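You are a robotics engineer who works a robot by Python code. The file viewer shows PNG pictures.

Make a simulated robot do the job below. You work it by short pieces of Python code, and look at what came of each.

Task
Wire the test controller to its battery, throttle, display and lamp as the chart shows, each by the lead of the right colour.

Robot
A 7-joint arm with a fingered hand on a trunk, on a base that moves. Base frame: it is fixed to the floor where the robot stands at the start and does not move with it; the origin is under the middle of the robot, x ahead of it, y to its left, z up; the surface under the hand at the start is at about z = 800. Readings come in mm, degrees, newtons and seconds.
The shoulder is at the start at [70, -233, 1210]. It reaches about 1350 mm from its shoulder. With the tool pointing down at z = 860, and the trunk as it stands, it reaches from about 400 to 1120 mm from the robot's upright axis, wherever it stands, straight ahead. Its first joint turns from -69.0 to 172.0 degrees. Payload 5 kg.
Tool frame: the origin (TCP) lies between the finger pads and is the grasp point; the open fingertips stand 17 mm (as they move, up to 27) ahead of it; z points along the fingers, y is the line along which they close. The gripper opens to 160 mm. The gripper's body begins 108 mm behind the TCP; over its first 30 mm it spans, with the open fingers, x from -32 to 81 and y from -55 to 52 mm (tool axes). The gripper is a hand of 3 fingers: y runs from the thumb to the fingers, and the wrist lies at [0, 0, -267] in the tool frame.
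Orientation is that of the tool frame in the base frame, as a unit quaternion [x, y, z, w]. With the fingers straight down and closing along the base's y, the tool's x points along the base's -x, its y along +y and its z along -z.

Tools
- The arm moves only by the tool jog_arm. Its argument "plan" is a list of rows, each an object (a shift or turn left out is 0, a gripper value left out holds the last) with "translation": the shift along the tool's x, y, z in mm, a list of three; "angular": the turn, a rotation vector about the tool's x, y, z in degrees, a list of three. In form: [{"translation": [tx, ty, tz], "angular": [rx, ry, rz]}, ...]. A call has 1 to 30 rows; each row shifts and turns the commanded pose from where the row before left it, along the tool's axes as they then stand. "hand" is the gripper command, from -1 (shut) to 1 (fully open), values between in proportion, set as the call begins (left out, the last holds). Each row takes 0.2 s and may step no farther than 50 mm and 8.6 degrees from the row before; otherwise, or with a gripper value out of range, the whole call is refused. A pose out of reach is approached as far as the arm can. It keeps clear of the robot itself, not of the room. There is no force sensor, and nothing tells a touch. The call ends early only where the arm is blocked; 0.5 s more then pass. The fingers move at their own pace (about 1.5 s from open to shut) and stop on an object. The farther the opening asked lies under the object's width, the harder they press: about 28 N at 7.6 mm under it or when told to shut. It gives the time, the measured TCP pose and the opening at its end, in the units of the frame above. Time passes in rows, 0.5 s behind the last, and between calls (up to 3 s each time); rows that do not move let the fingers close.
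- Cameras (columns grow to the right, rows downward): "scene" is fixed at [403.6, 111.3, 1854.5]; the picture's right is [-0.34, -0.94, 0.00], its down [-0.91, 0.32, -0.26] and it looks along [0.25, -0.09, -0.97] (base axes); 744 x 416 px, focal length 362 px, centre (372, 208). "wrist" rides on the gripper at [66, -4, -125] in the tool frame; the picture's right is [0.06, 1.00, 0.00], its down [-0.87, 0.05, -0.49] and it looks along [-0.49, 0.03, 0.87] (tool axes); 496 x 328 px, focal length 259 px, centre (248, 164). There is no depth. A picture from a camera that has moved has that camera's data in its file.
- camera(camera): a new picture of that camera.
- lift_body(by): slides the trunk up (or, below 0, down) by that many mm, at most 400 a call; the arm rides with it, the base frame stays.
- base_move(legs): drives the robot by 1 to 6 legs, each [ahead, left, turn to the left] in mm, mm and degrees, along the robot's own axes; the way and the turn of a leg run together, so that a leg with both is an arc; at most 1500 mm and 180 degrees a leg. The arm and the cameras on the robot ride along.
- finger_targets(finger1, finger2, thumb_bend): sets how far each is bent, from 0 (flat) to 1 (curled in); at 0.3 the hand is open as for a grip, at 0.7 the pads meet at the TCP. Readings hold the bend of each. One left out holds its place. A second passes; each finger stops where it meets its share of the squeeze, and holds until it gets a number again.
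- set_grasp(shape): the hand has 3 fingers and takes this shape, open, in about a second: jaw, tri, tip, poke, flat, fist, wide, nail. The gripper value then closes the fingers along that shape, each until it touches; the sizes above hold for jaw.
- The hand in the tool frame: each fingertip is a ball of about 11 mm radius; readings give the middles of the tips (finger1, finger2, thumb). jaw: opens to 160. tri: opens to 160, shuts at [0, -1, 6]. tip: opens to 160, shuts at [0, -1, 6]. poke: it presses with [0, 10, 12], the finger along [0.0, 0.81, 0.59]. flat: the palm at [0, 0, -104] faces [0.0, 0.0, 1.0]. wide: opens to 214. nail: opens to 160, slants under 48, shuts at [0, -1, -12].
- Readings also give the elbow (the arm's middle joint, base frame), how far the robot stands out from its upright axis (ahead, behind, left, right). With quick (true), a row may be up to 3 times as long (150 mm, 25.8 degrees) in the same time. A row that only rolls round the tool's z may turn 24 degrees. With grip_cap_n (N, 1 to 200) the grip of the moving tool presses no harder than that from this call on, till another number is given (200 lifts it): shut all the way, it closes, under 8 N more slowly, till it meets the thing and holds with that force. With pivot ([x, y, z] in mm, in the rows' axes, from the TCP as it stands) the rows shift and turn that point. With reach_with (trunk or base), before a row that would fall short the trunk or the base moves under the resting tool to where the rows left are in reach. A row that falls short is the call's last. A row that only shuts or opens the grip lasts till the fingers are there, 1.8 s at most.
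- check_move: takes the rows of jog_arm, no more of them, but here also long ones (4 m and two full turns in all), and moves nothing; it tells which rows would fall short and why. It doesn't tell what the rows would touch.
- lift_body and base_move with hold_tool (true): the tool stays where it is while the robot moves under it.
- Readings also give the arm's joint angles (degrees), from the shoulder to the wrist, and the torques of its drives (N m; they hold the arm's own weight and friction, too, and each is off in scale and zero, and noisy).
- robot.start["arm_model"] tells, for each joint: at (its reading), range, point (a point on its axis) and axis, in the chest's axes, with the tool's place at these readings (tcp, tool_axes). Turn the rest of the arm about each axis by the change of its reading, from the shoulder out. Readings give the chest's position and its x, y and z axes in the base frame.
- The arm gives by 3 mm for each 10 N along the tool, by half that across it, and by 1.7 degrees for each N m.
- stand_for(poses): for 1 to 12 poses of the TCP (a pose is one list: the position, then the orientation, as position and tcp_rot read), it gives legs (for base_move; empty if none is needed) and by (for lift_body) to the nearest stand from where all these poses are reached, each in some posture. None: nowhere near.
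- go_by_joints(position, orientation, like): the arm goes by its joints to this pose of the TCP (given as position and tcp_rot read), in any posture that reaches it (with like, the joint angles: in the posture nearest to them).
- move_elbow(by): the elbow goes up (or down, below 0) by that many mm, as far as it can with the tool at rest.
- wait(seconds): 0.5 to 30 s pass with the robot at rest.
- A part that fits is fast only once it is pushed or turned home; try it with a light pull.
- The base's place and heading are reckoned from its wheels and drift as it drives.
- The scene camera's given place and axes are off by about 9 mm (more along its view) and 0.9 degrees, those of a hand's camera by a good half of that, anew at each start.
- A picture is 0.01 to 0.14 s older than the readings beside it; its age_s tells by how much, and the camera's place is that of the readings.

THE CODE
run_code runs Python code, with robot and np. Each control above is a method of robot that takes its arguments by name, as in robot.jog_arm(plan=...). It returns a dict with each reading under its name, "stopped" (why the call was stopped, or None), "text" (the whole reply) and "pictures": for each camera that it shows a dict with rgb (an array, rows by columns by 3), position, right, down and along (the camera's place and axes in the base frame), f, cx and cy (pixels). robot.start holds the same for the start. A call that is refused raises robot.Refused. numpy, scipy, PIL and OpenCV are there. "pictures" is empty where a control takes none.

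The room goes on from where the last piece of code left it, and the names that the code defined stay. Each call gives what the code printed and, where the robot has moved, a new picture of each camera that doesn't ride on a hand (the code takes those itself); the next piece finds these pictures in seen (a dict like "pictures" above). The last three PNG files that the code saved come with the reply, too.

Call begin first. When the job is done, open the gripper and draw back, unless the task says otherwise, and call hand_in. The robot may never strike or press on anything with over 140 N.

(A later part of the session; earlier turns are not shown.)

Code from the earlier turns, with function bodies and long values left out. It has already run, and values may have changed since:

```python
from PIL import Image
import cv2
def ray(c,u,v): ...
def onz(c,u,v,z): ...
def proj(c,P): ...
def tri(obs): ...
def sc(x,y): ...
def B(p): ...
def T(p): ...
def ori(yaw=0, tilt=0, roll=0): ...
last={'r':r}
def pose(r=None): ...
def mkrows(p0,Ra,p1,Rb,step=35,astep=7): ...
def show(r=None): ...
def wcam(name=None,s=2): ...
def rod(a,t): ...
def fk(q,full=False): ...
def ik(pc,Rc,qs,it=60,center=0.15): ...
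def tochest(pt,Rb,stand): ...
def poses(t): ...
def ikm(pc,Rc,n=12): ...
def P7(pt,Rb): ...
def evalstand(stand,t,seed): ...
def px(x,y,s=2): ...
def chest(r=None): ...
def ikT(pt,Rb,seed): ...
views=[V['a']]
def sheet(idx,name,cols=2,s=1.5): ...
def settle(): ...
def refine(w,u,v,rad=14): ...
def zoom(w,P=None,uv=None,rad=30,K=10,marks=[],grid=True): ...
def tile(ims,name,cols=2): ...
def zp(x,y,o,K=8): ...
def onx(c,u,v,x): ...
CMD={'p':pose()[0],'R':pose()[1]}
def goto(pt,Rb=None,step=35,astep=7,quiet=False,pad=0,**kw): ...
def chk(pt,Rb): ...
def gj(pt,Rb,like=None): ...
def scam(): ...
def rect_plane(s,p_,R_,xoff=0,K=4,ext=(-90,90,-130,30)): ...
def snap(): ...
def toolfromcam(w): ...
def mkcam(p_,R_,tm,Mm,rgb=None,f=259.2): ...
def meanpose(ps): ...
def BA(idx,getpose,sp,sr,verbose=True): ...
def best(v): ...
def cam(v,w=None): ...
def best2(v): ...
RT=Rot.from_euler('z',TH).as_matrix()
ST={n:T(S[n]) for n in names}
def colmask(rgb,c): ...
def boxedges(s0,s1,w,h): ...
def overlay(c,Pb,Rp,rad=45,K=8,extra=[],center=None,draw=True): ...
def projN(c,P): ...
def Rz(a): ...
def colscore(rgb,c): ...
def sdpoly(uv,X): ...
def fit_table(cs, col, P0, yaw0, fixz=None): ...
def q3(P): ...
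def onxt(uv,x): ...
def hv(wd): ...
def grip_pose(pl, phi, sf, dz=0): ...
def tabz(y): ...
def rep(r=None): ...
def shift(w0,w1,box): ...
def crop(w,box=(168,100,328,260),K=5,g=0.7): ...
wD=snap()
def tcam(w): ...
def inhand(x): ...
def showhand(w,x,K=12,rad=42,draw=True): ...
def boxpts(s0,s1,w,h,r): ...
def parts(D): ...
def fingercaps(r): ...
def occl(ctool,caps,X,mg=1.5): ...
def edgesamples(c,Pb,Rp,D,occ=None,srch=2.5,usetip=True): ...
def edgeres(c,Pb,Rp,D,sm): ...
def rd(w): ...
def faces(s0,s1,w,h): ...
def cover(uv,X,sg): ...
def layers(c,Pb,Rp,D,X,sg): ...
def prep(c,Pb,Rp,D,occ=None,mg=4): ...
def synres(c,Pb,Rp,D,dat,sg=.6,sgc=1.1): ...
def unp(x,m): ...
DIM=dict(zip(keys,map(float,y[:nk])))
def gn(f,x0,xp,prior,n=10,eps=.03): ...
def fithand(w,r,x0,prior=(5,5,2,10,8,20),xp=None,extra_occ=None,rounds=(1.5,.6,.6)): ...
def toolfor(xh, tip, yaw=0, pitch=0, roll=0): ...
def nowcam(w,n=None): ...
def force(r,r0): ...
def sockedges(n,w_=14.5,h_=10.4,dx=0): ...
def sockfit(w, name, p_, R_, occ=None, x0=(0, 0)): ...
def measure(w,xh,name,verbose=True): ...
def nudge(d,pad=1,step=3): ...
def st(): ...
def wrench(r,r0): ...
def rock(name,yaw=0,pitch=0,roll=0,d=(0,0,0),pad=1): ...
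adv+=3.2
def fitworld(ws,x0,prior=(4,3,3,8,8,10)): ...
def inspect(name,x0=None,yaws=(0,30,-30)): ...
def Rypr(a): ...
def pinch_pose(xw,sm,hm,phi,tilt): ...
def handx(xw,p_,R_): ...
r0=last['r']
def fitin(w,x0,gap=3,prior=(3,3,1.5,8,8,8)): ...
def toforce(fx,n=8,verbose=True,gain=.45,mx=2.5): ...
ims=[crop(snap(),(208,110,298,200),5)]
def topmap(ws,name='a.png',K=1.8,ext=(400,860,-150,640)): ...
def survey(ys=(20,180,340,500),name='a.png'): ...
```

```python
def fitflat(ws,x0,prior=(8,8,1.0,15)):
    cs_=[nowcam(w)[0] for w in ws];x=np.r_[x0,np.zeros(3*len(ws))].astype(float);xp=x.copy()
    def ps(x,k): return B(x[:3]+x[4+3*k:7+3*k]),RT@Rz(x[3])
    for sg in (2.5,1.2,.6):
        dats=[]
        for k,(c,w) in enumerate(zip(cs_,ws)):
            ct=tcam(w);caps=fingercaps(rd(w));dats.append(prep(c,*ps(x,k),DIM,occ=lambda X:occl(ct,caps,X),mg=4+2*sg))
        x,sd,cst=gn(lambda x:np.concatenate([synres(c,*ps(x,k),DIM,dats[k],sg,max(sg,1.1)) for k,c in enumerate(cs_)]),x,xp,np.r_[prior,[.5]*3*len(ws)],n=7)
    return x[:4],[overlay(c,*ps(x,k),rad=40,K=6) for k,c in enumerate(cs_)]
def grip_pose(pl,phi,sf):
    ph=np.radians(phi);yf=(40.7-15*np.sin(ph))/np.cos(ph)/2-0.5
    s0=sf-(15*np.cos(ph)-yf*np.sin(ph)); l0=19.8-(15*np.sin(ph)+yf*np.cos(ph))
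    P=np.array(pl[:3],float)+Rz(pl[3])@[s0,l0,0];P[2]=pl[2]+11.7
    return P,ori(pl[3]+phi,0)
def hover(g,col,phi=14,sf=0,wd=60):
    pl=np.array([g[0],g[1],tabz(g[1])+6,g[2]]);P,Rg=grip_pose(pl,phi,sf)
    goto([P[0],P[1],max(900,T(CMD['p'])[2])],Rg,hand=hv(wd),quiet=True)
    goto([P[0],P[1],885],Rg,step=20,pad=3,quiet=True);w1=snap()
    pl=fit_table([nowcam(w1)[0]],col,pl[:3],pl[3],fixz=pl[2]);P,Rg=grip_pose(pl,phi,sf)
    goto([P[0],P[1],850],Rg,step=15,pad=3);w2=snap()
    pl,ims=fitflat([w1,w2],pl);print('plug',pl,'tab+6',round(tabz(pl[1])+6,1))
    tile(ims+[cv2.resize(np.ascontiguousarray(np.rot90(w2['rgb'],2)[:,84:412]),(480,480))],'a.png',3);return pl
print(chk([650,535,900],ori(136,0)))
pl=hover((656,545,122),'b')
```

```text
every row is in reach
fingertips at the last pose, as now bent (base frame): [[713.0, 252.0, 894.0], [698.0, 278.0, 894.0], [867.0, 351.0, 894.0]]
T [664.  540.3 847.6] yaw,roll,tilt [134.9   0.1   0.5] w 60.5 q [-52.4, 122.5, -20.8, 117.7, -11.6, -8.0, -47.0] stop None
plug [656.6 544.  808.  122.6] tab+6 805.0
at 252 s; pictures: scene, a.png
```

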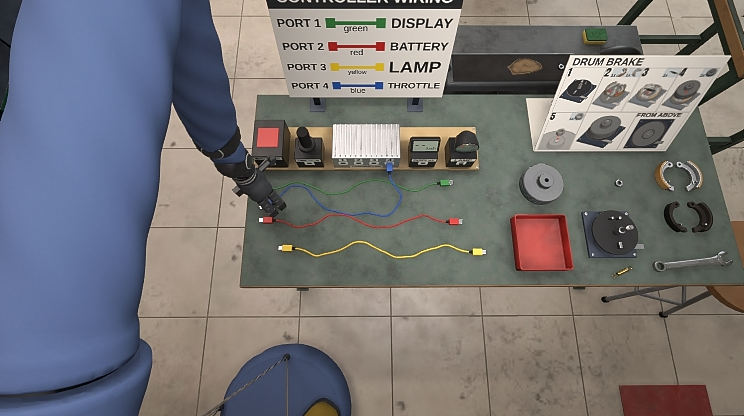

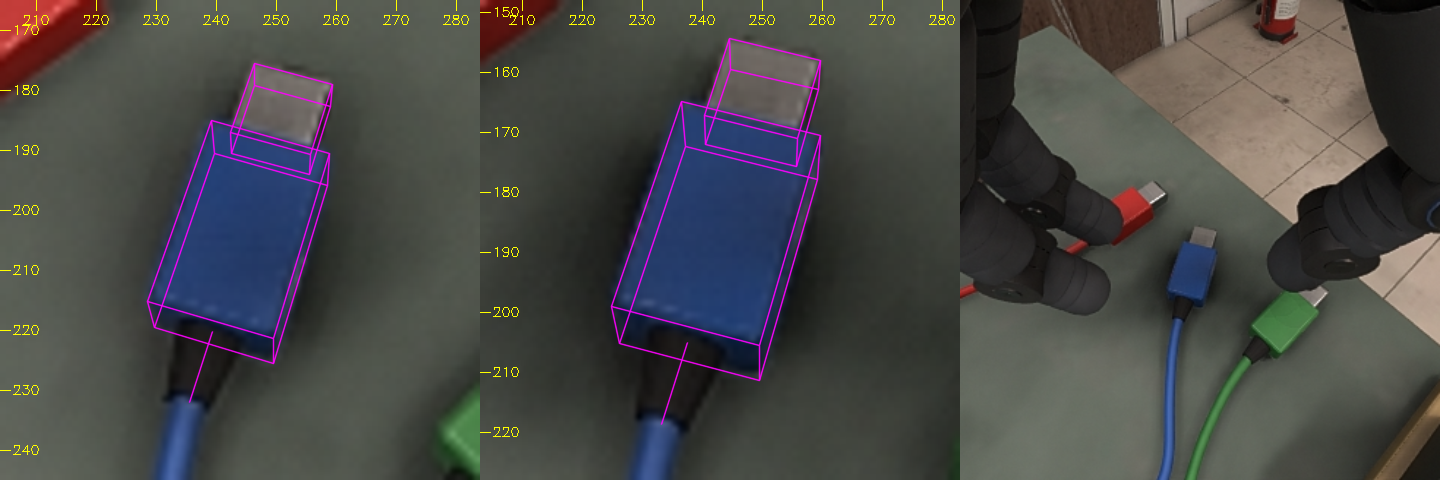

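```python
def touchdown(pl,phi=14,sf=0,wd=28):
    global r0
    pl=np.array(pl);pl[2]=tabz(pl[1])+6
    P,Rg=grip_pose(pl,phi,sf)
    goto(P+[0,0,16],Rg,hand=hv(wd),step=8,pad=3,quiet=True)
    goto(P+[0,0,4],Rg,step=6,pad=1,quiet=True);r0=last['r'];w=snap()
    x,sd,cst=fithand(w,rd(w),handx([*pl[:3],pl[3],0,0],CMD['p'],CMD['R']),prior=(4,4,.05,8,.3,.3));want=handx([*pl[:3],pl[3],0,0],CMD['p'],CMD['R'])
    d=Rz(pl[3]+phi)@[x[0]-want[0],x[1]-want[1],0];print('residual',d,round(x[3]-want[3],1))
    d=np.clip(d,-3,3);nudge(d+[0,0,-1.5]);r0=last['r']
    for i in range(9):
        nudge([0,0,-.7]);F=force(last['r'],r0)
        if F[2]<-2.2: break
    print('contact z',round(T(CMD['p'])[2],1),'expected',round(P[2],1),F)
    wA=snap();xA=fithand(wA,rd(wA),x+[0,0,4,0,0,0],prior=(4,4,2,8,5,5));print('before',xA[0]);return wA,xA[0]
def closeup(wA,xA,wd=9.5,cap=20,lift=40):
    last['r']=robot.jog_arm(plan=[{}]*5,hand=hv(wd),grip_cap_n=cap);print(last['r']['gripper_width'],last['r']['fingertips']);wB=snap()
    nudge([0,0,9],step=3);nudge([0,0,lift-9],step=8,pad=3);print(last['r']['gripper_width'],last['r']['fingertips']);wC=snap()
    xC=fithand(wC,rd(wC),xA,prior=(4,4,1.5,8,8,10));print('held',xC)
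    tile([crop(wA,(198,110,298,210),5),crop(wB,(198,110,298,210),5),crop(wC,(198,110,298,210),5),showhand(wC,xC[0],K=5,rad=50)],'a.png',2);return xC[0]
pl,_=fitflat([views[-2][0],views[-1][0]],[*pl[:2],805,pl[3]],prior=(8,8,.05,15));print(pl)
wA,xA=touchdown(pl)
xC=closeup(wA,xA)
```

```text
[655.9 544.5 805.  122.5]
residual [-0.8  0.6  0. ] -0.5
contact z 817.8 expected 816.7 [ 1.6 -0.5 -4. ]
before [  8.5  -0.4 -11.1 -13.   -7.1  -0.9]
14.2 [[15.4, 14.2, 4.5], [-15.1, 14.5, 6.3], [-0.9, -18.3, 4.3]]
11.3 [[14.5, 12.3, 4.9], [-14.4, 17.3, 6.8], [-0.1, -17.1, 4.3]]
held (array([  7.3,  -1.1,  -6.5, -10.7, -14.3,   1.7]), array([0.5, 0.1, 0.9, 0.4, 0.8, 1. ]), 0.203)
at 262 s; pictures: scene, a.png
```

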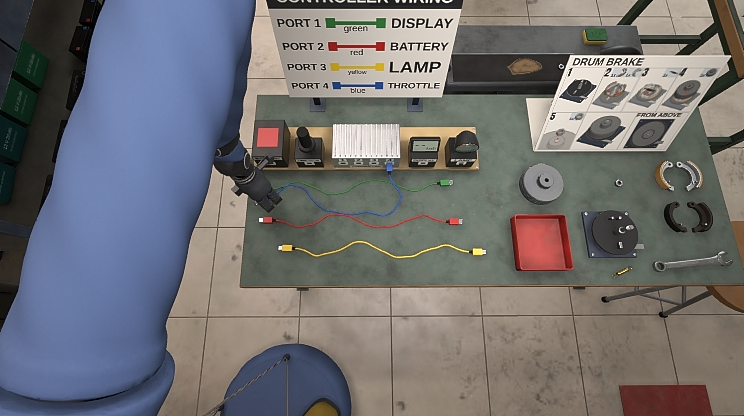

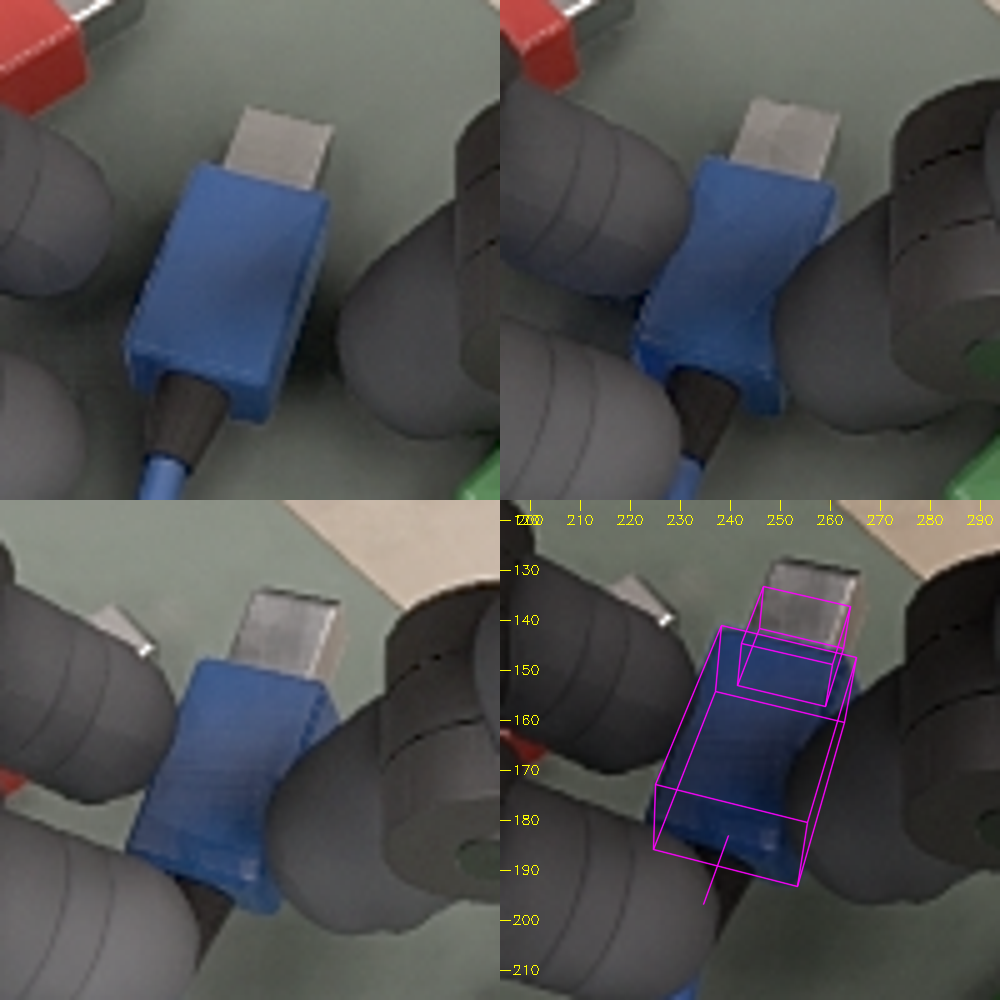

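```python
def fithand_ms(w,x0,starts=((0,0),(7,-10),(-6,0),(7,0)),prior=(4,4,1.0,8,8,12)):
    res=[fithand(w,rd(w),np.r_[x0[:4],p_,r_],prior=prior,rounds=(1.0,.6)) for p_,r_ in starts]
    res.sort(key=lambda a:a[2]);print([(a[0].round(1).tolist(),a[2]) for a in res]);return res[0][0]
xC=fithand_ms(views[-1][0],[10.5,-1,-13.4,-14])
p_=T(CMD['p'])
goto([p_[0],p_[1],905],CMD['R'],step=15,quiet=True)
goto([565,535,905],ori(140,0),step=15)
goto([565,535,830],ori(140,0),step=12,pad=1,quiet=True);r0=last['r'];wcam('a.png')
for i in range(16):
    nudge([0,0,-1.2]);F=force(last['r'],r0)
    if F[2]<-2.2: break
print(T(CMD['p']),F)
last['r']=robot.jog_arm(plan=[{}]*5,hand=hv(28));w=snap();Image.fromarray(crop(w)).save('b.png')
```

```text
[([9.6, -0.9, -11.0, -12.3, -6.6, -2.1], 0.217), ([9.6, -0.9, -11.0, -12.3, -6.5, -2.2], 0.218), ([10.6, -0.8, -13.5, -16.5, 12.3, -13.1], 0.236), ([10.6, -0.8, -13.5, -16.4, 12.2, -12.8], 0.236)]
T [564.4 536.6 906. ] yaw,roll,tilt [139.9   0.1   0.2] w 10.5 q [-39.0, 118.4, -26.2, 131.9, -20.7, -17.8, -51.2] stop None
[565.  535.  821.6] [-1.  -0.5 -4.1]
at 275 s; pictures: scene, a.png, b.png
```

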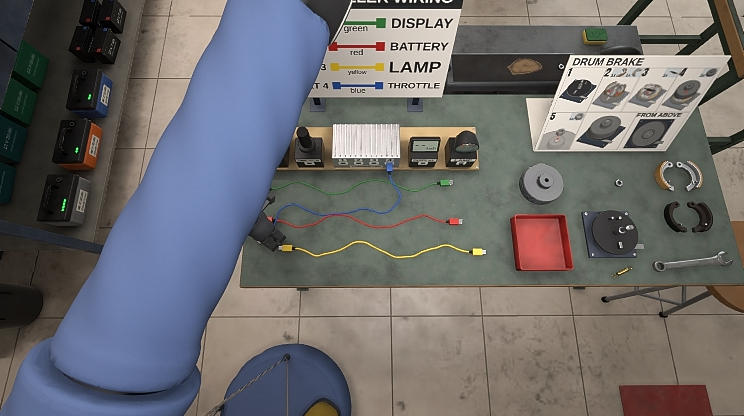

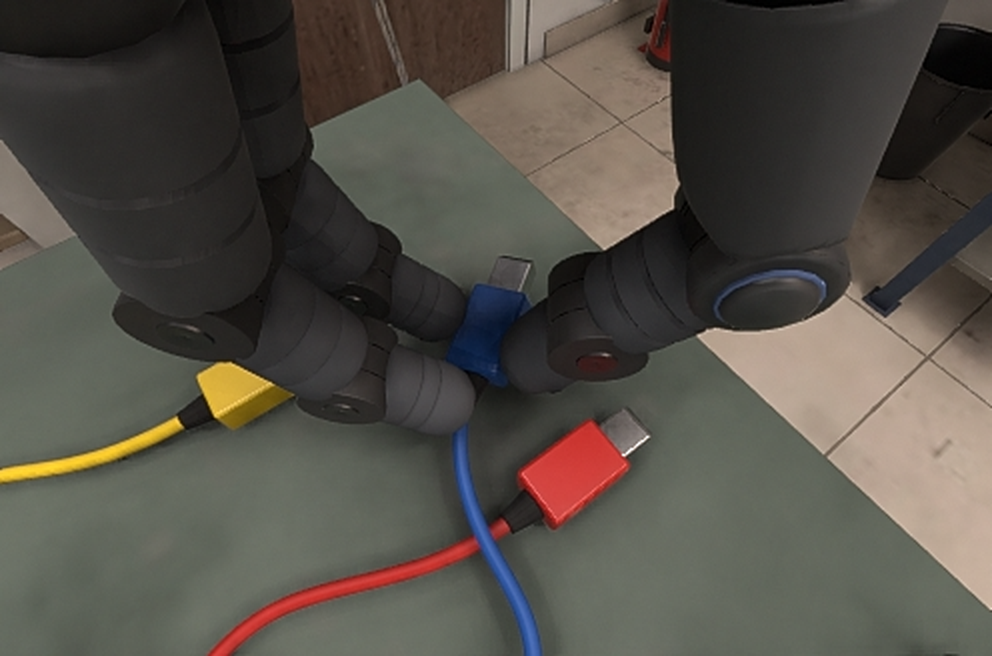

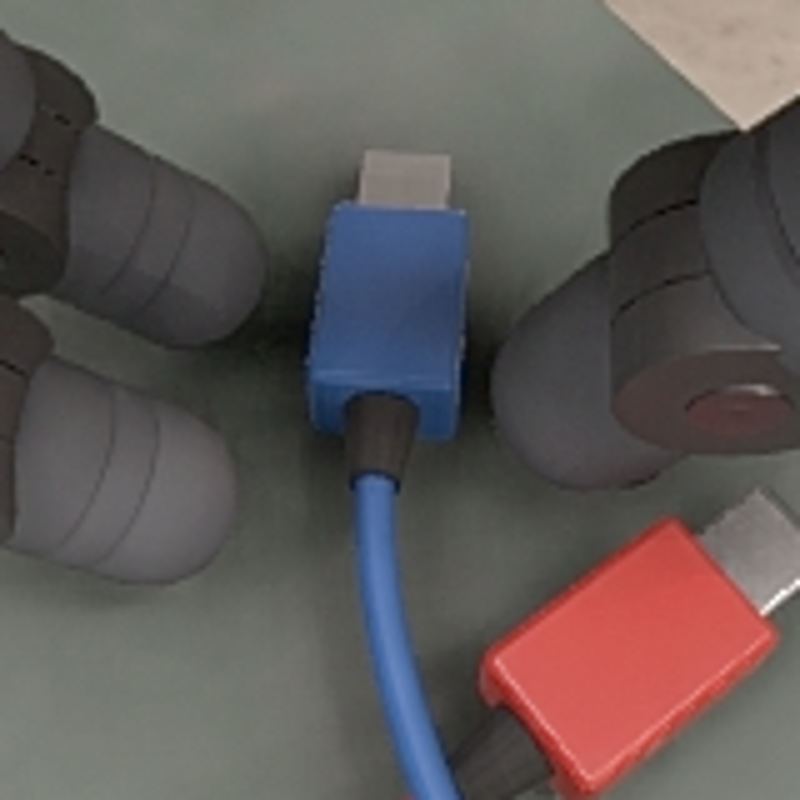

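```python
def fithand_ms(w,x0,starts=((0,0),(8,-10),(-6,0)),prior=(4,4,1.0,8,8,12),verbose=True):
    c=tcam(w);caps=fingercaps(rd(w));x0=np.array(x0,float);x0=np.r_[x0[:4],0,0]
    dat=prep(c,*inhand(x0),DIM,occ=lambda X:occl(c,caps,X),mg=8);res=[]
    for p_,r_ in starts:
        x=np.r_[x0[:4],p_,r_];xp=x.copy()
        for sg in (1.2,.6): x,sd,cst=gn(lambda x:synres(c,*inhand(x),DIM,dat,sg,max(sg,1.1)),x,xp,prior,n=8)
        res.append((x,cst))
    res.sort(key=lambda a:a[1])
    if verbose: print([(a[0].round(1).tolist(),round(float(a[1]),3)) for a in res])
    return res[0][0]
fithand_ms([v[0] for v in views][-2],[10.5,-1,-13.4,-14]);fithand_ms(wD,[10.5,0,-13.4,-12])
p_=T(CMD['p']);g=p_+Rz(140)@[10,-1,0]
pl,ims=fitflat([w],[g[0],g[1],805,138],prior=(8,8,.05,15));print(pl)
nudge([0,0,18],step=8)
wA,xA=touchdown(pl,phi=20,sf=-3)
last['r']=robot.finger_targets(finger2=0.70,thumb_bend=0.68);print(last['r']['fingertips'],last['r']['bend']);wB=snap()
nudge([0,0,9],step=3);nudge([0,0,31],step=8,pad=3);print(last['r']['fingertips'],last['r']['bend']);wC=snap()
xC=fithand_ms(wC,xA)
tile([crop(wA,(198,110,298,210),5),crop(wB,(198,110,298,210),5),crop(wC,(198,110,298,210),5),showhand(wC,xC,K=5,rad=50)],'a.png',2)
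```

```text
[([9.5, -0.9, -10.9, -12.2, -6.5, -2.1], 0.203), ([9.5, -0.9, -11.0, -12.2, -6.4, -2.2], 0.204), ([10.5, -0.8, -13.5, -16.5, 12.0, -13.0], 0.205)]
[([10.9, -0.0, -13.9, -12.1, 8.2, -11.6], 0.115), ([10.9, -0.0, -13.8, -12.1, 8.1, -11.5], 0.115), ([10.9, -0.0, -13.8, -12.1, 8.1, -11.5], 0.115)]
[555.2 545.8 805.  138. ]
residual [-2.2 -1.2  0. ] -0.9
contact z 817.1 expected 816.7 [ 0.1 -0.9 -6. ]
before [  8.1  -0.9 -10.8 -19.5  -5.7  -2.2]
[[15.6, 25.4, 7.0], [-14.9, 17.9, 8.5], [-0.3, -16.7, 5.9]] [0.63, 0.66, 0.69]
[[15.6, 25.4, 7.0], [-14.1, 16.0, 10.5], [-0.3, -16.7, 5.9]] [0.63, 0.65, 0.69]
[([8.9, -1.1, -15.1, -22.6, -2.5, -15.0], 0.104), ([8.9, -1.1, -15.1, -22.6, -2.6, -14.9], 0.104), ([8.9, -1.1, -15.1, -22.6, -2.6, -14.9], 0.104)]
at 285 s; pictures: scene, a.png
```

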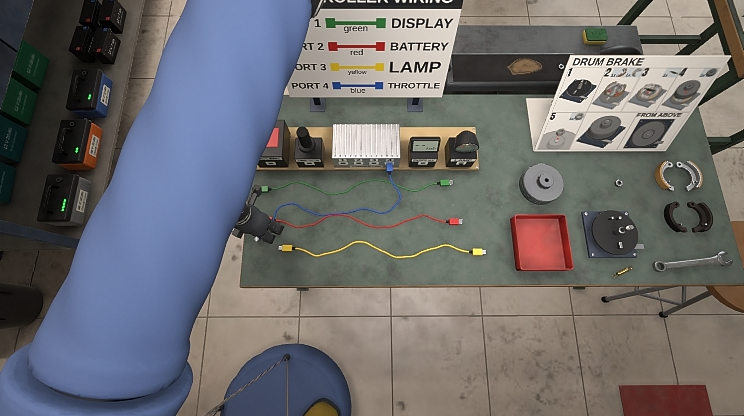

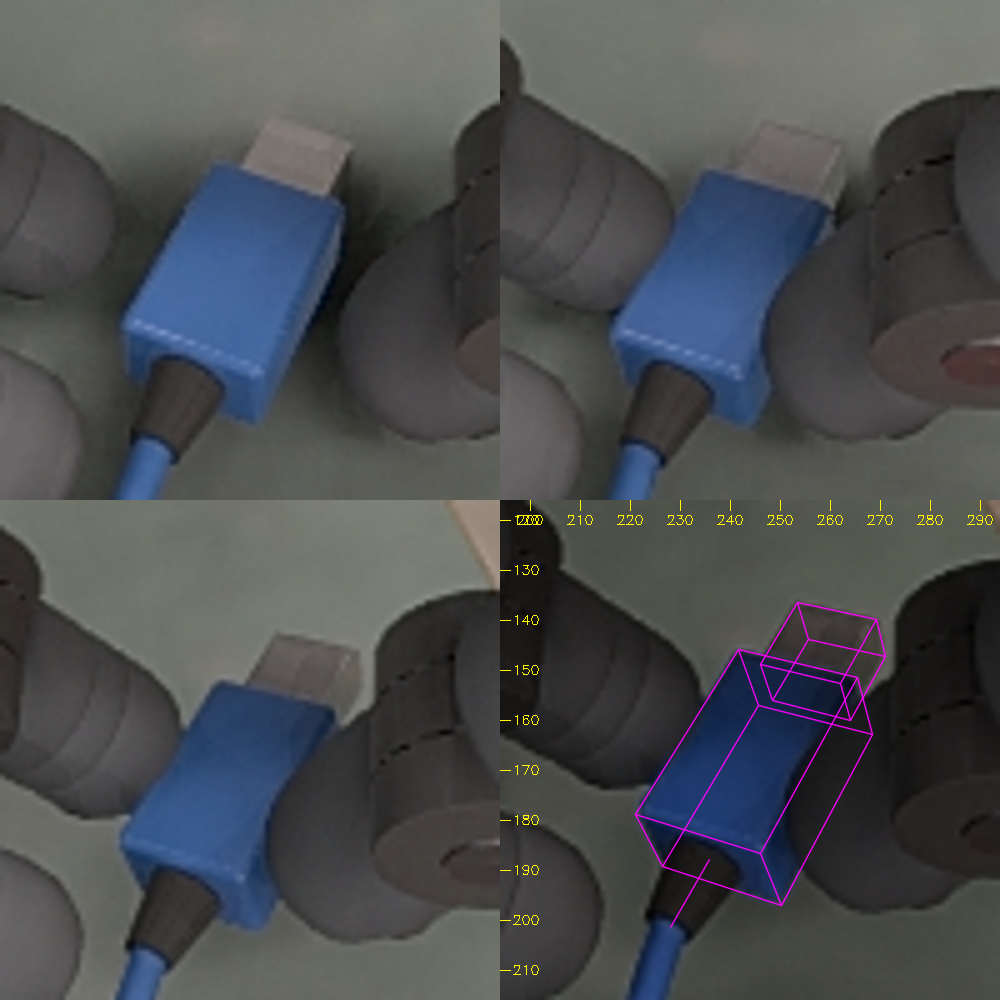

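```python
def putdown(z0=826,wd=28):
    global r0
    p_=T(CMD['p']);goto([p_[0],p_[1],z0],CMD['R'],step=10,pad=1,quiet=True);r0=last['r']
    for i in range(14):
        nudge([0,0,-1.2]);F=force(last['r'],r0)
        if F[2]<-2: break
    print('down at',T(CMD['p']),F)
    last['r']=robot.jog_arm(plan=[{}]*5,hand=hv(wd))
putdown();w=snap()
g=T(CMD['p'])+Rz(158)@[10,-1,0]
pl,ims=fitflat([w],[g[0],g[1],805,138],prior=(8,8,.05,15));print(pl)
nudge([0,0,18],step=8)
wA,xA=touchdown(pl,phi=20,sf=-6)
nudge([0,0,0.5])
last['r']=robot.jog_arm(plan=[{}],grip_cap_n=8)
last['r']=robot.finger_targets(finger2=0.70,thumb_bend=0.675);print(last['r']['fingertips'],last['r']['bend']);wB=snap()
nudge([0,0,9],step=3);nudge([0,0,31],step=8,pad=3);print(last['r']['fingertips'],last['r']['bend']);wC=snap()
xC=fithand_ms(wC,xA)
tile([crop(wA,(198,110,298,210),5),crop(wB,(198,110,298,210),5),crop(wC,(198,110,298,210),5),showhand(wC,xC,K=5,rad=50)],'a.png',2)
```

```text
down at [562.8 539.3 823.6] [-0.   0.2 -3.4]
[554.1 546.7 805.  136.6]
residual [-0.2  0.6  0. ] 0.3
contact z 817.1 expected 816.7 [ 0.2  0.4 -6.4]
before [ 12.4  -0.9 -11.4 -18.6  -5.7  -2.5]
[[15.2, 24.7, 6.2], [-15.2, 20.3, 8.1], [0.0, -24.7, 6.8]] [0.63, 0.65, 0.65]
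[[15.2, 24.7, 6.2], [-15.2, 20.3, 8.1], [-0.4, -21.7, 5.5]] [0.63, 0.65, 0.66]
[([10.2, -3.5, -9.4, -11.2, -29.3, 2.8], 0.144), ([10.7, -3.6, -9.3, -11.6, -27.7, 4.3], 0.149), ([10.2, -5.6, -9.3, -20.5, -21.7, -31.9], 0.155)]
at 299 s; pictures: scene, a.png
```

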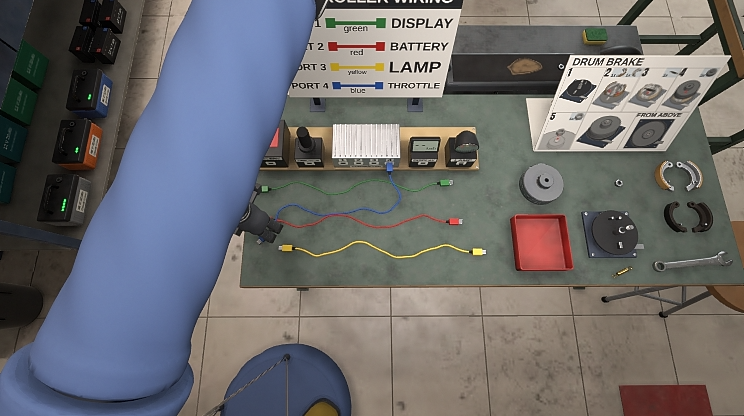

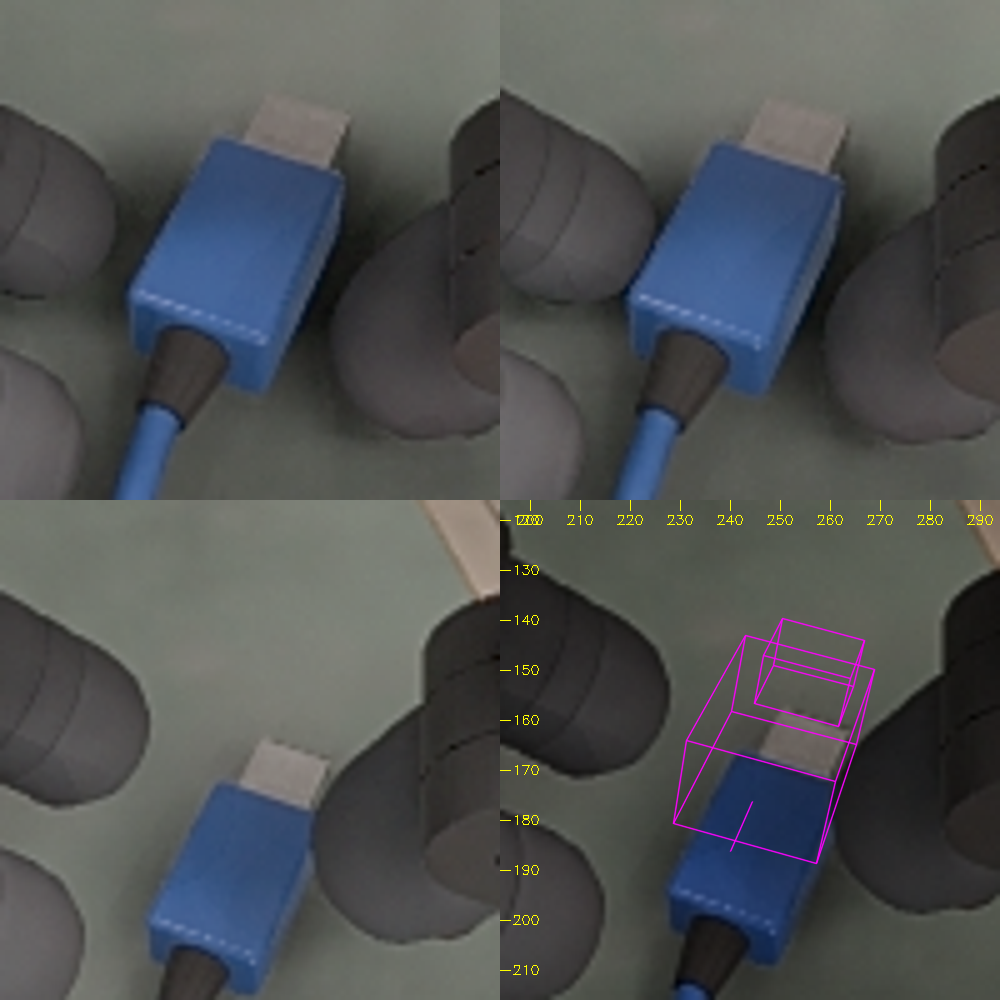

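```python
last['r']=robot.jog_arm(plan=[{}],grip_cap_n=18)
goto(T(CMD['p'])+[0,0,30],CMD['R'],quiet=True)
goto([640,555,890],ori(92,0),hand=1,pad=3);w1=snap()
goto([640,545,870],ori(80,0),pad=3,quiet=True);w2=snap()
print(last['r']['fingertips'])
tile([np.rot90(w1['rgb'],2),np.rot90(w2['rgb'],2)],'a.png')
goto([660,540,900],ori(20,0),pad=3,quiet=True);w3=snap();wcam('b.png')
pl=fit_table([nowcam(w3)[0]],'g',[703,561,805],92,fixz=805);pl,ims=fitflat([w3],pl,prior=(8,8,.05,15));print(pl)
```

```text
T [641.1 555.3 889.3] yaw,roll,tilt [91.8  0.3  0. ] w 159.8 q [-31.1, 108.6, -21.6, 122.8, -35.2, -11.2, -7.9] stop None
[[14.9, 91.1, 6.2], [-15.2, 89.8, 6.2], [-0.4, -92.8, 5.4]]
[703.5 559.5 805.   92.5]
at 307 s; pictures: scene, a.png, b.png
```

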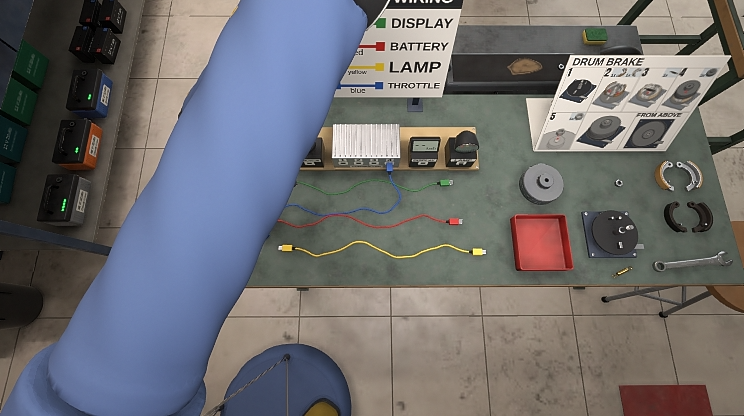

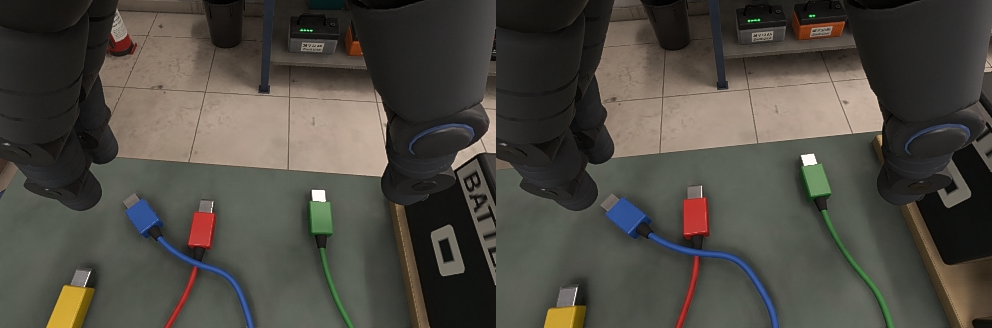

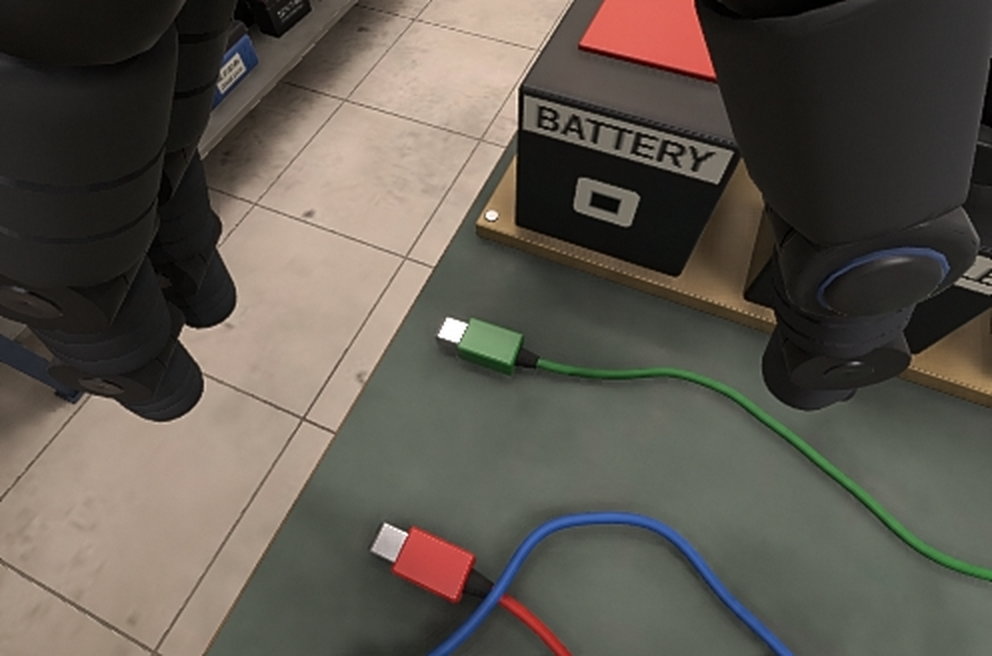

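```python
def at(pt_tool,P,Rb): return np.array(P,float)-T(Rb@np.array(pt_tool,float))
Rd=ori(92,0,8);th=(0,-92.3,5)
goto([640,555,900],ori(92,0),quiet=True)
goto(at(th,[729,558,850],Rd),Rd,step=15,pad=1,quiet=True)
goto(at(th,[729,558,818],Rd),Rd,step=8,pad=1,quiet=True);r0=last['r'];w1=snap()
for i in range(8):
    nudge([0,0,-1]);F=force(last['r'],r0)
    if np.linalg.norm(F)>2.5: break
print(T(CMD['p']+CMD['R']@np.array(th)),F)
nudge([0,0,1.2])
for i in range(4):
    nudge([-8,0,0],step=3);print(force(last['r'],r0))
w2=snap()
nudge([4,0,0]);nudge([0,0,40],step=10,pad=2);w3=snap()
tile([np.rot90(w_['rgb'],2) for w_ in (w1,w2,w3)],'a.png',3)
```

```text
[729. 558. 810.] [-0.2  0.6 -3.8]
[-1.3 -0.  -3. ]
[-1.9  0.3 -3.6]
[-2.   0.3 -3.7]
[-1.8 -0.  -3.9]
at 325 s; pictures: scene, a.png
```

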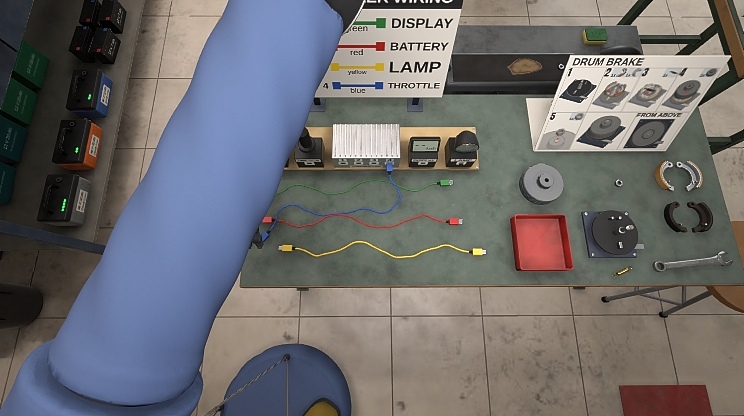

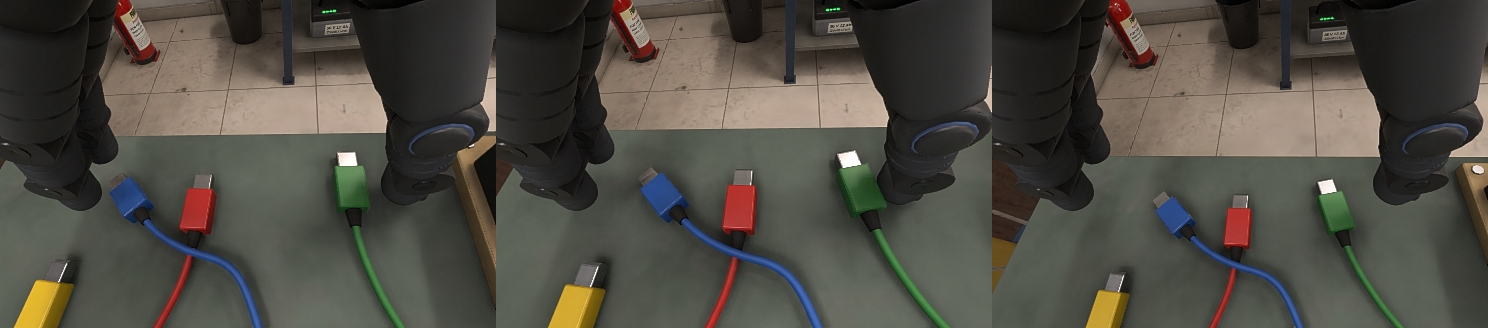

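```python
goto([640,558,890],ori(100,0),quiet=True)
pl=hover((676,558,104),'g',phi=22,sf=-6,wd=50)
pl,_=fitflat([views[-2][0],views[-1][0]],[*pl[:2],805,pl[3]],prior=(8,8,.05,15));print(pl)
wA,xA=touchdown(pl,phi=22,sf=-6,wd=26)
def closeup(wA,xA,wd=9.5,cap=18,lift=40):
    last['r']=robot.jog_arm(plan=[{}]*5,hand=hv(wd),grip_cap_n=cap);print(last['r']['gripper_width'],last['r']['fingertips']);wB=snap()
    nudge([0,0,9],step=3);nudge([0,0,lift-9],step=8,pad=3);print(last['r']['gripper_width'],last['r']['fingertips']);wC=snap()
    xC=fithand_ms(wC,[xA[0],xA[1],-13.3,xA[3]])
    tile([crop(wA,(198,110,298,210),5),crop(wB,(198,110,298,210),5),crop(wC,(198,110,298,210),5),showhand(wC,xC,K=5,rad=50)],'b.png',2);return xC
xC=closeup(wA,xA,wd=8)
```

```text
T [683.2 545.4 849.2] yaw,roll,tilt [124.6   0.3   0.4] w 48.8 q [-41.5, 107.7, -15.2, 115.2, -31.3, -8.3, -44.3] stop None
plug [675.9 556.  806.3 103.8] tab+6 804.9
[675.6 556.3 805.  103.7]
residual [-2.1 -1.1  0. ] -0.0
contact z 817.7 expected 816.6 [-0.3  0.9 -4.3]
before [ 12.9  -3.5 -13.  -22.1   1.4  -0.9]
13.7 [[15.0, 13.2, 5.4], [-14.8, 15.0, 4.9], [-0.2, -17.9, 3.4]]
11.6 [[14.9, 13.8, 6.3], [-14.3, 16.2, 6.4], [0.1, -16.1, 3.9]]
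[([12.7, -2.4, -12.1, -20.8, 2.8, -10.6], 0.141), ([12.7, -2.4, -12.2, -20.8, 2.9, -10.6], 0.141), ([12.7, -2.4, -12.2, -20.8, 2.9, -10.9], 0.141)]
at 338 s; pictures: scene, a.png, b.png
```

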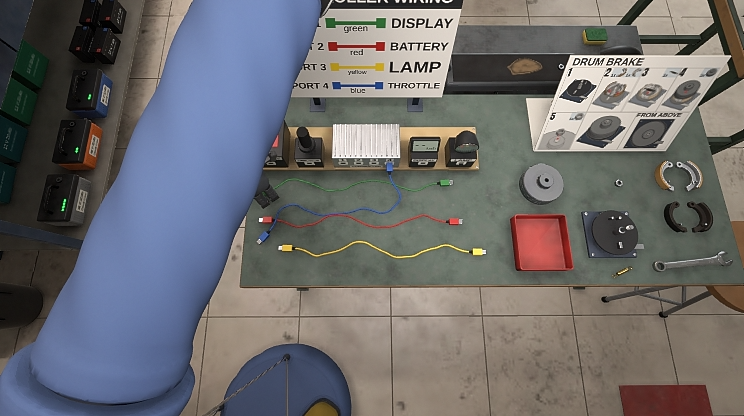

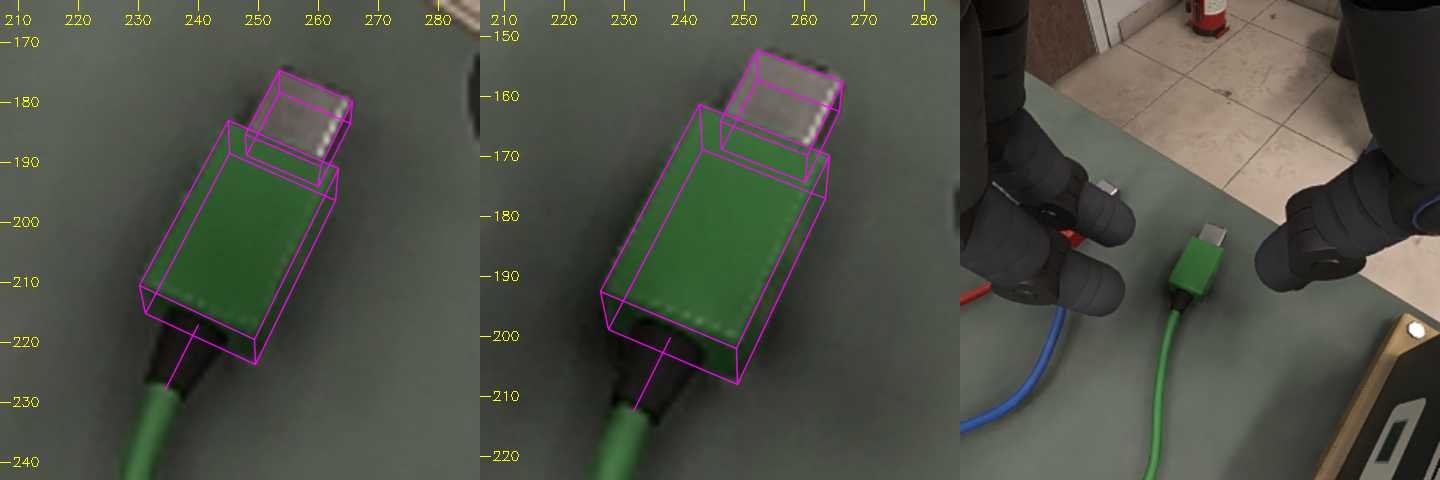

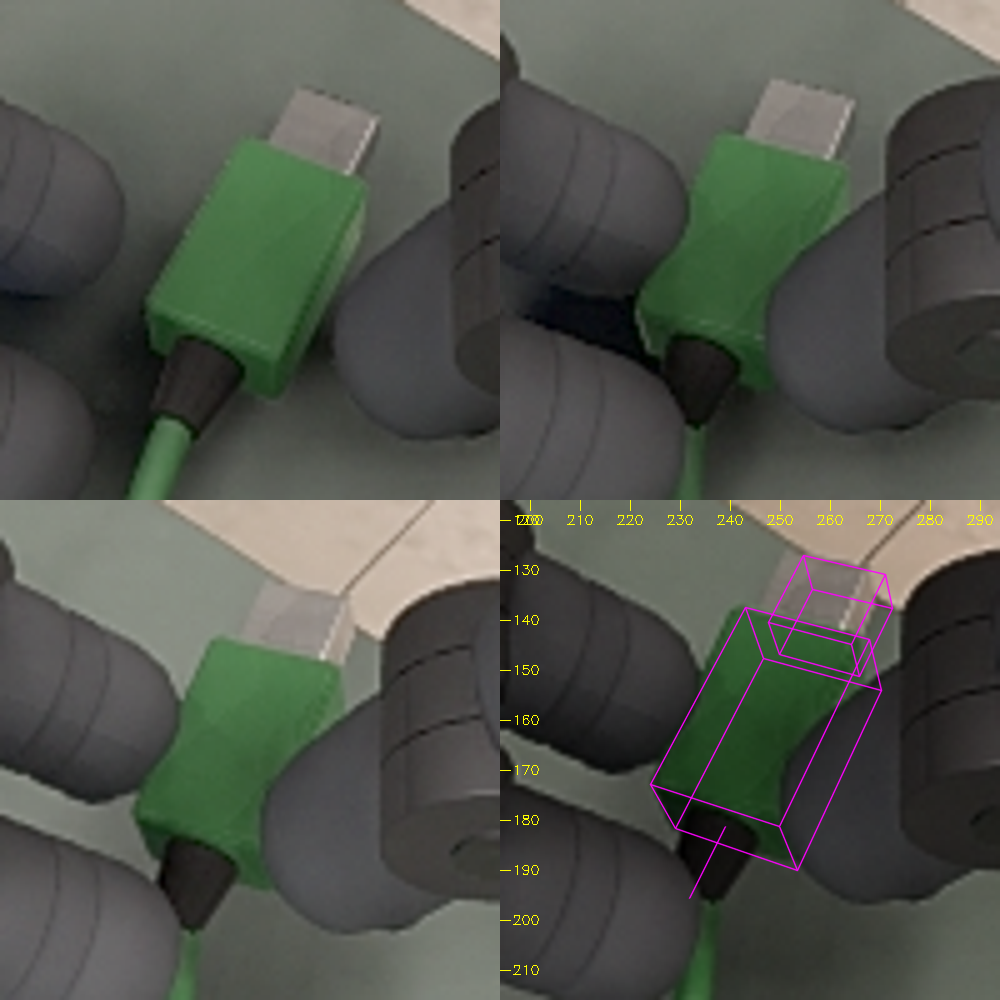

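```python
p_=T(CMD['p'])
goto([670,535,915],CMD['R'],step=15,quiet=True)
goto([660,440,925],ori(75,0),step=15,astep=5,quiet=True);wa=snap()
goto([660,330,905],ori(16,0),step=15,astep=5,pad=2);wb=snap()
xC=fithand_ms(wb,[12,-1.5,-13.3,-16])
tile([np.rot90(w_['rgb'],2) for w_ in (wa,wb)],'a.png');tile([crop(wb,(198,110,298,210),6),showhand(wb,xC,K=6,rad=50)],'b.png')
```

```text
T [660.9 332.1 903.5] yaw,roll,tilt [16.  -0.  -0.5] w 9.0 q [-8.4, 115.2, -67.1, 118.3, -12.6, -2.6, 49.6] stop None
[([14.1, -1.7, -14.6, -17.2, 2.5, -10.5], 0.162), ([14.1, -1.7, -14.6, -17.2, 2.5, -10.4], 0.162), ([14.1, -1.7, -14.5, -17.2, 2.5, -10.4], 0.162)]
at 345 s; pictures: scene, a.png, b.png
```

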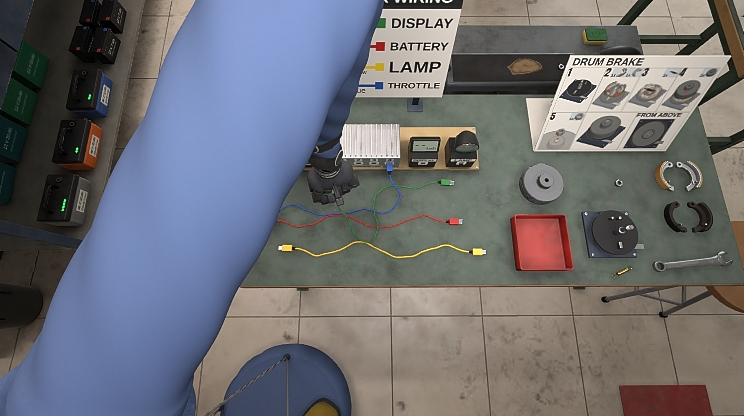

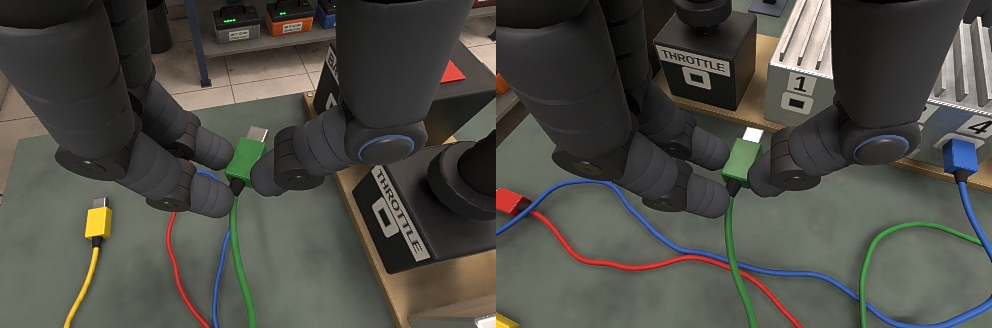

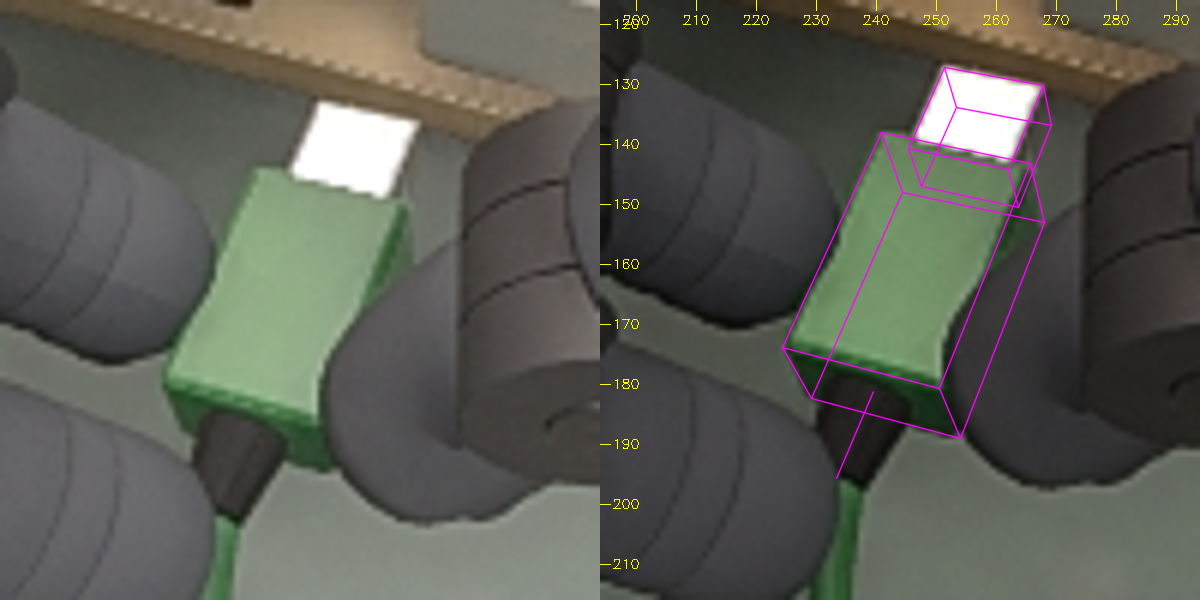

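```python
def approach(name,xh,stand=(-14,-6)):
    Pq,Rq=toolfor(xh,ST[name]+[-40,0,0])
    goto(Pq+[0,0,12],Rq,step=12,astep=4,quiet=True);goto(Pq,Rq,step=8,quiet=True)
    Pq,Rq=toolfor(xh,ST[name]+[stand[0],0,0]);goto(Pq,Rq,step=6,pad=2);w=snap()
    e,a,im=measure(w,xh,name);ims=[im]
    nudge([stand[1]-e[0],-e[1],-e[2]],pad=2);w=snap()
    e,a,im=measure(w,xh,name);ims.append(im);tile(ims,'a.png')
    fithand_ms(w,xh,starts=((xh[4],xh[5]),))
    return e
xh=np.array([13.6,-1.7,-13.9,-17.0,1.0,-8.5])
e=approach('p1',xh)
```

```text
T [720.4 313.3 861.2] yaw,roll,tilt [17.1  8.3  1.3] w 8.1 q [-7.9, 110.3, -71.3, 106.2, -2.9, 8.8, 44.7] stop None
tip - socket [-13.09, 0.49, -0.96] ypr [-0.  -0.1 -0.1] fit [-0.  -0.2 13.6  9.4] true-cmd [ 0.9  0.5 -0.9]
tip - socket [-6.02, -0.4, 0.12] ypr [-0.  -0.1 -0.1] fit [ 0.7 -0.5 13.5  9.8] true-cmd [ 0.9  0.1 -0.8]
[([14.5, -2.0, -15.7, -16.5, 0.5, -11.8], 0.335)]
at 351 s; pictures: scene, a.png
```

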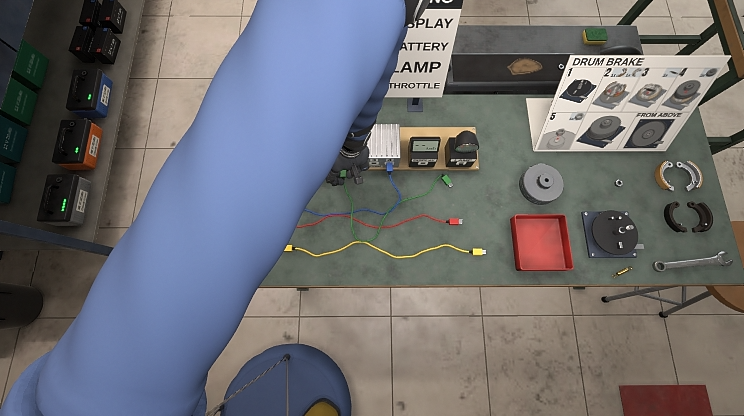

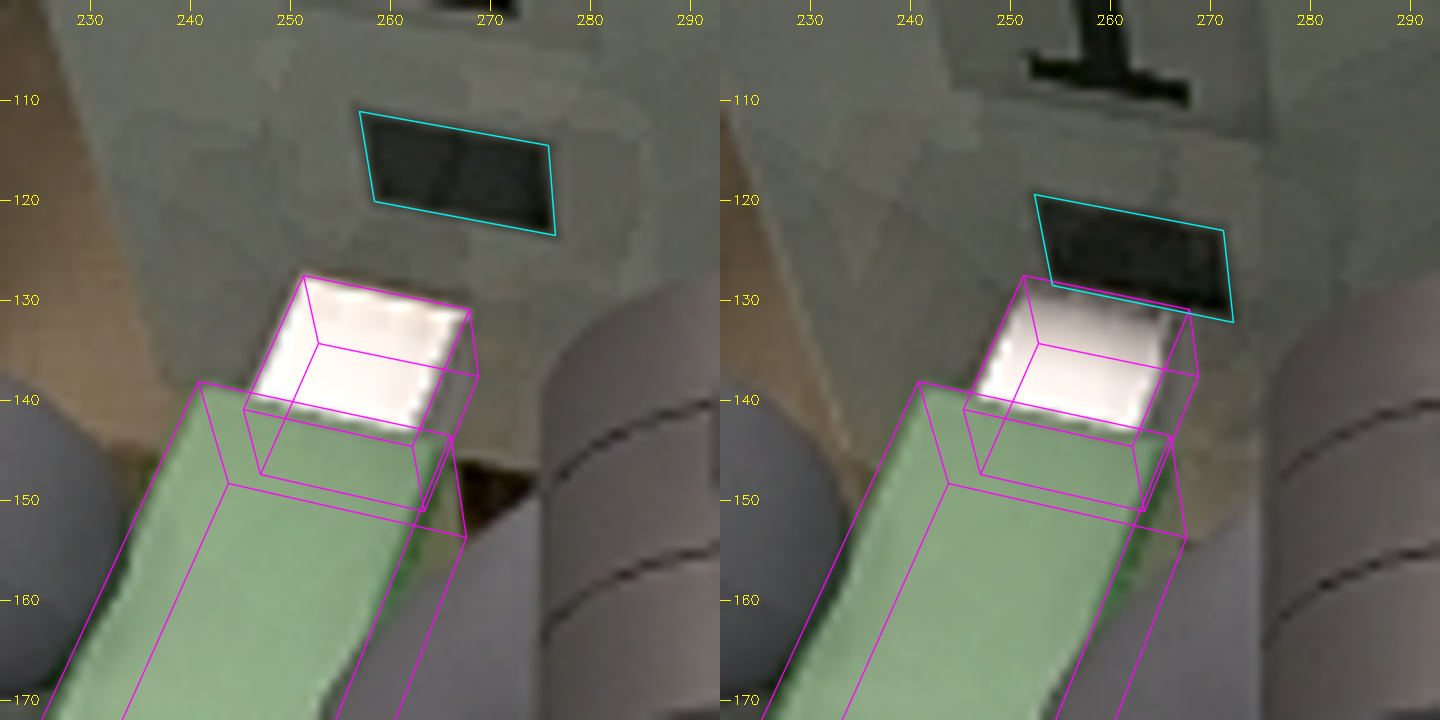

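```python
def feed(n,lim,stepx=1.5,box=(213,105,293,185),null=True):
    global adv
    ims=[]
    for i in range(n):
        F=force(last['r'],r0)
        dy=np.clip(-.3*F[1],-.4,.4) if abs(F[1])>.6 else 0;dz=np.clip(-.15*F[2],-.4,.4) if abs(F[2])>1.5 else 0
        nudge([stepx,dy*null,dz*null]);adv+=stepx;F=force(last['r'],r0)
        print(round(adv,1),'F',F,'j7',round(last['r']['joint torques'][6]-r0['joint torques'][6],2),'cmd',T(CMD['p']));w=snap();ims.append(crop(w,box,4))
        if F[0]>lim: break
    tile(ims,'a.png',4)
nudge([3,0.2,-0.1]);r0=last['r'];adv=-3
feed(7,5)
```

```text
-1.5 F [ 0.  -0.1  0. ] j7 -0.03 cmd [730.3 311.9 863.8]
0.0 F [ 0.6 -0.1  1. ] j7 -0.07 cmd [731.8 311.9 863.8]
1.5 F [ 1.9 -0.6  2.7] j7 -0.07 cmd [733.3 311.9 863.8]
3.0 F [ 2.6 -0.5  2.1] j7 -0.02 cmd [734.8 311.9 863.4]
4.5 F [ 3.6 -0.6  2.1] j7 -0.07 cmd [736.3 311.9 863.1]
6.0 F [ 2.6 -0.4  2.6] j7 -0.06 cmd [737.8 311.9 862.8]
7.5 F [ 2.8 -0.7  1.4] j7 -0.06 cmd [739.3 311.9 862.4]
at 360 s; pictures: scene, a.png
```

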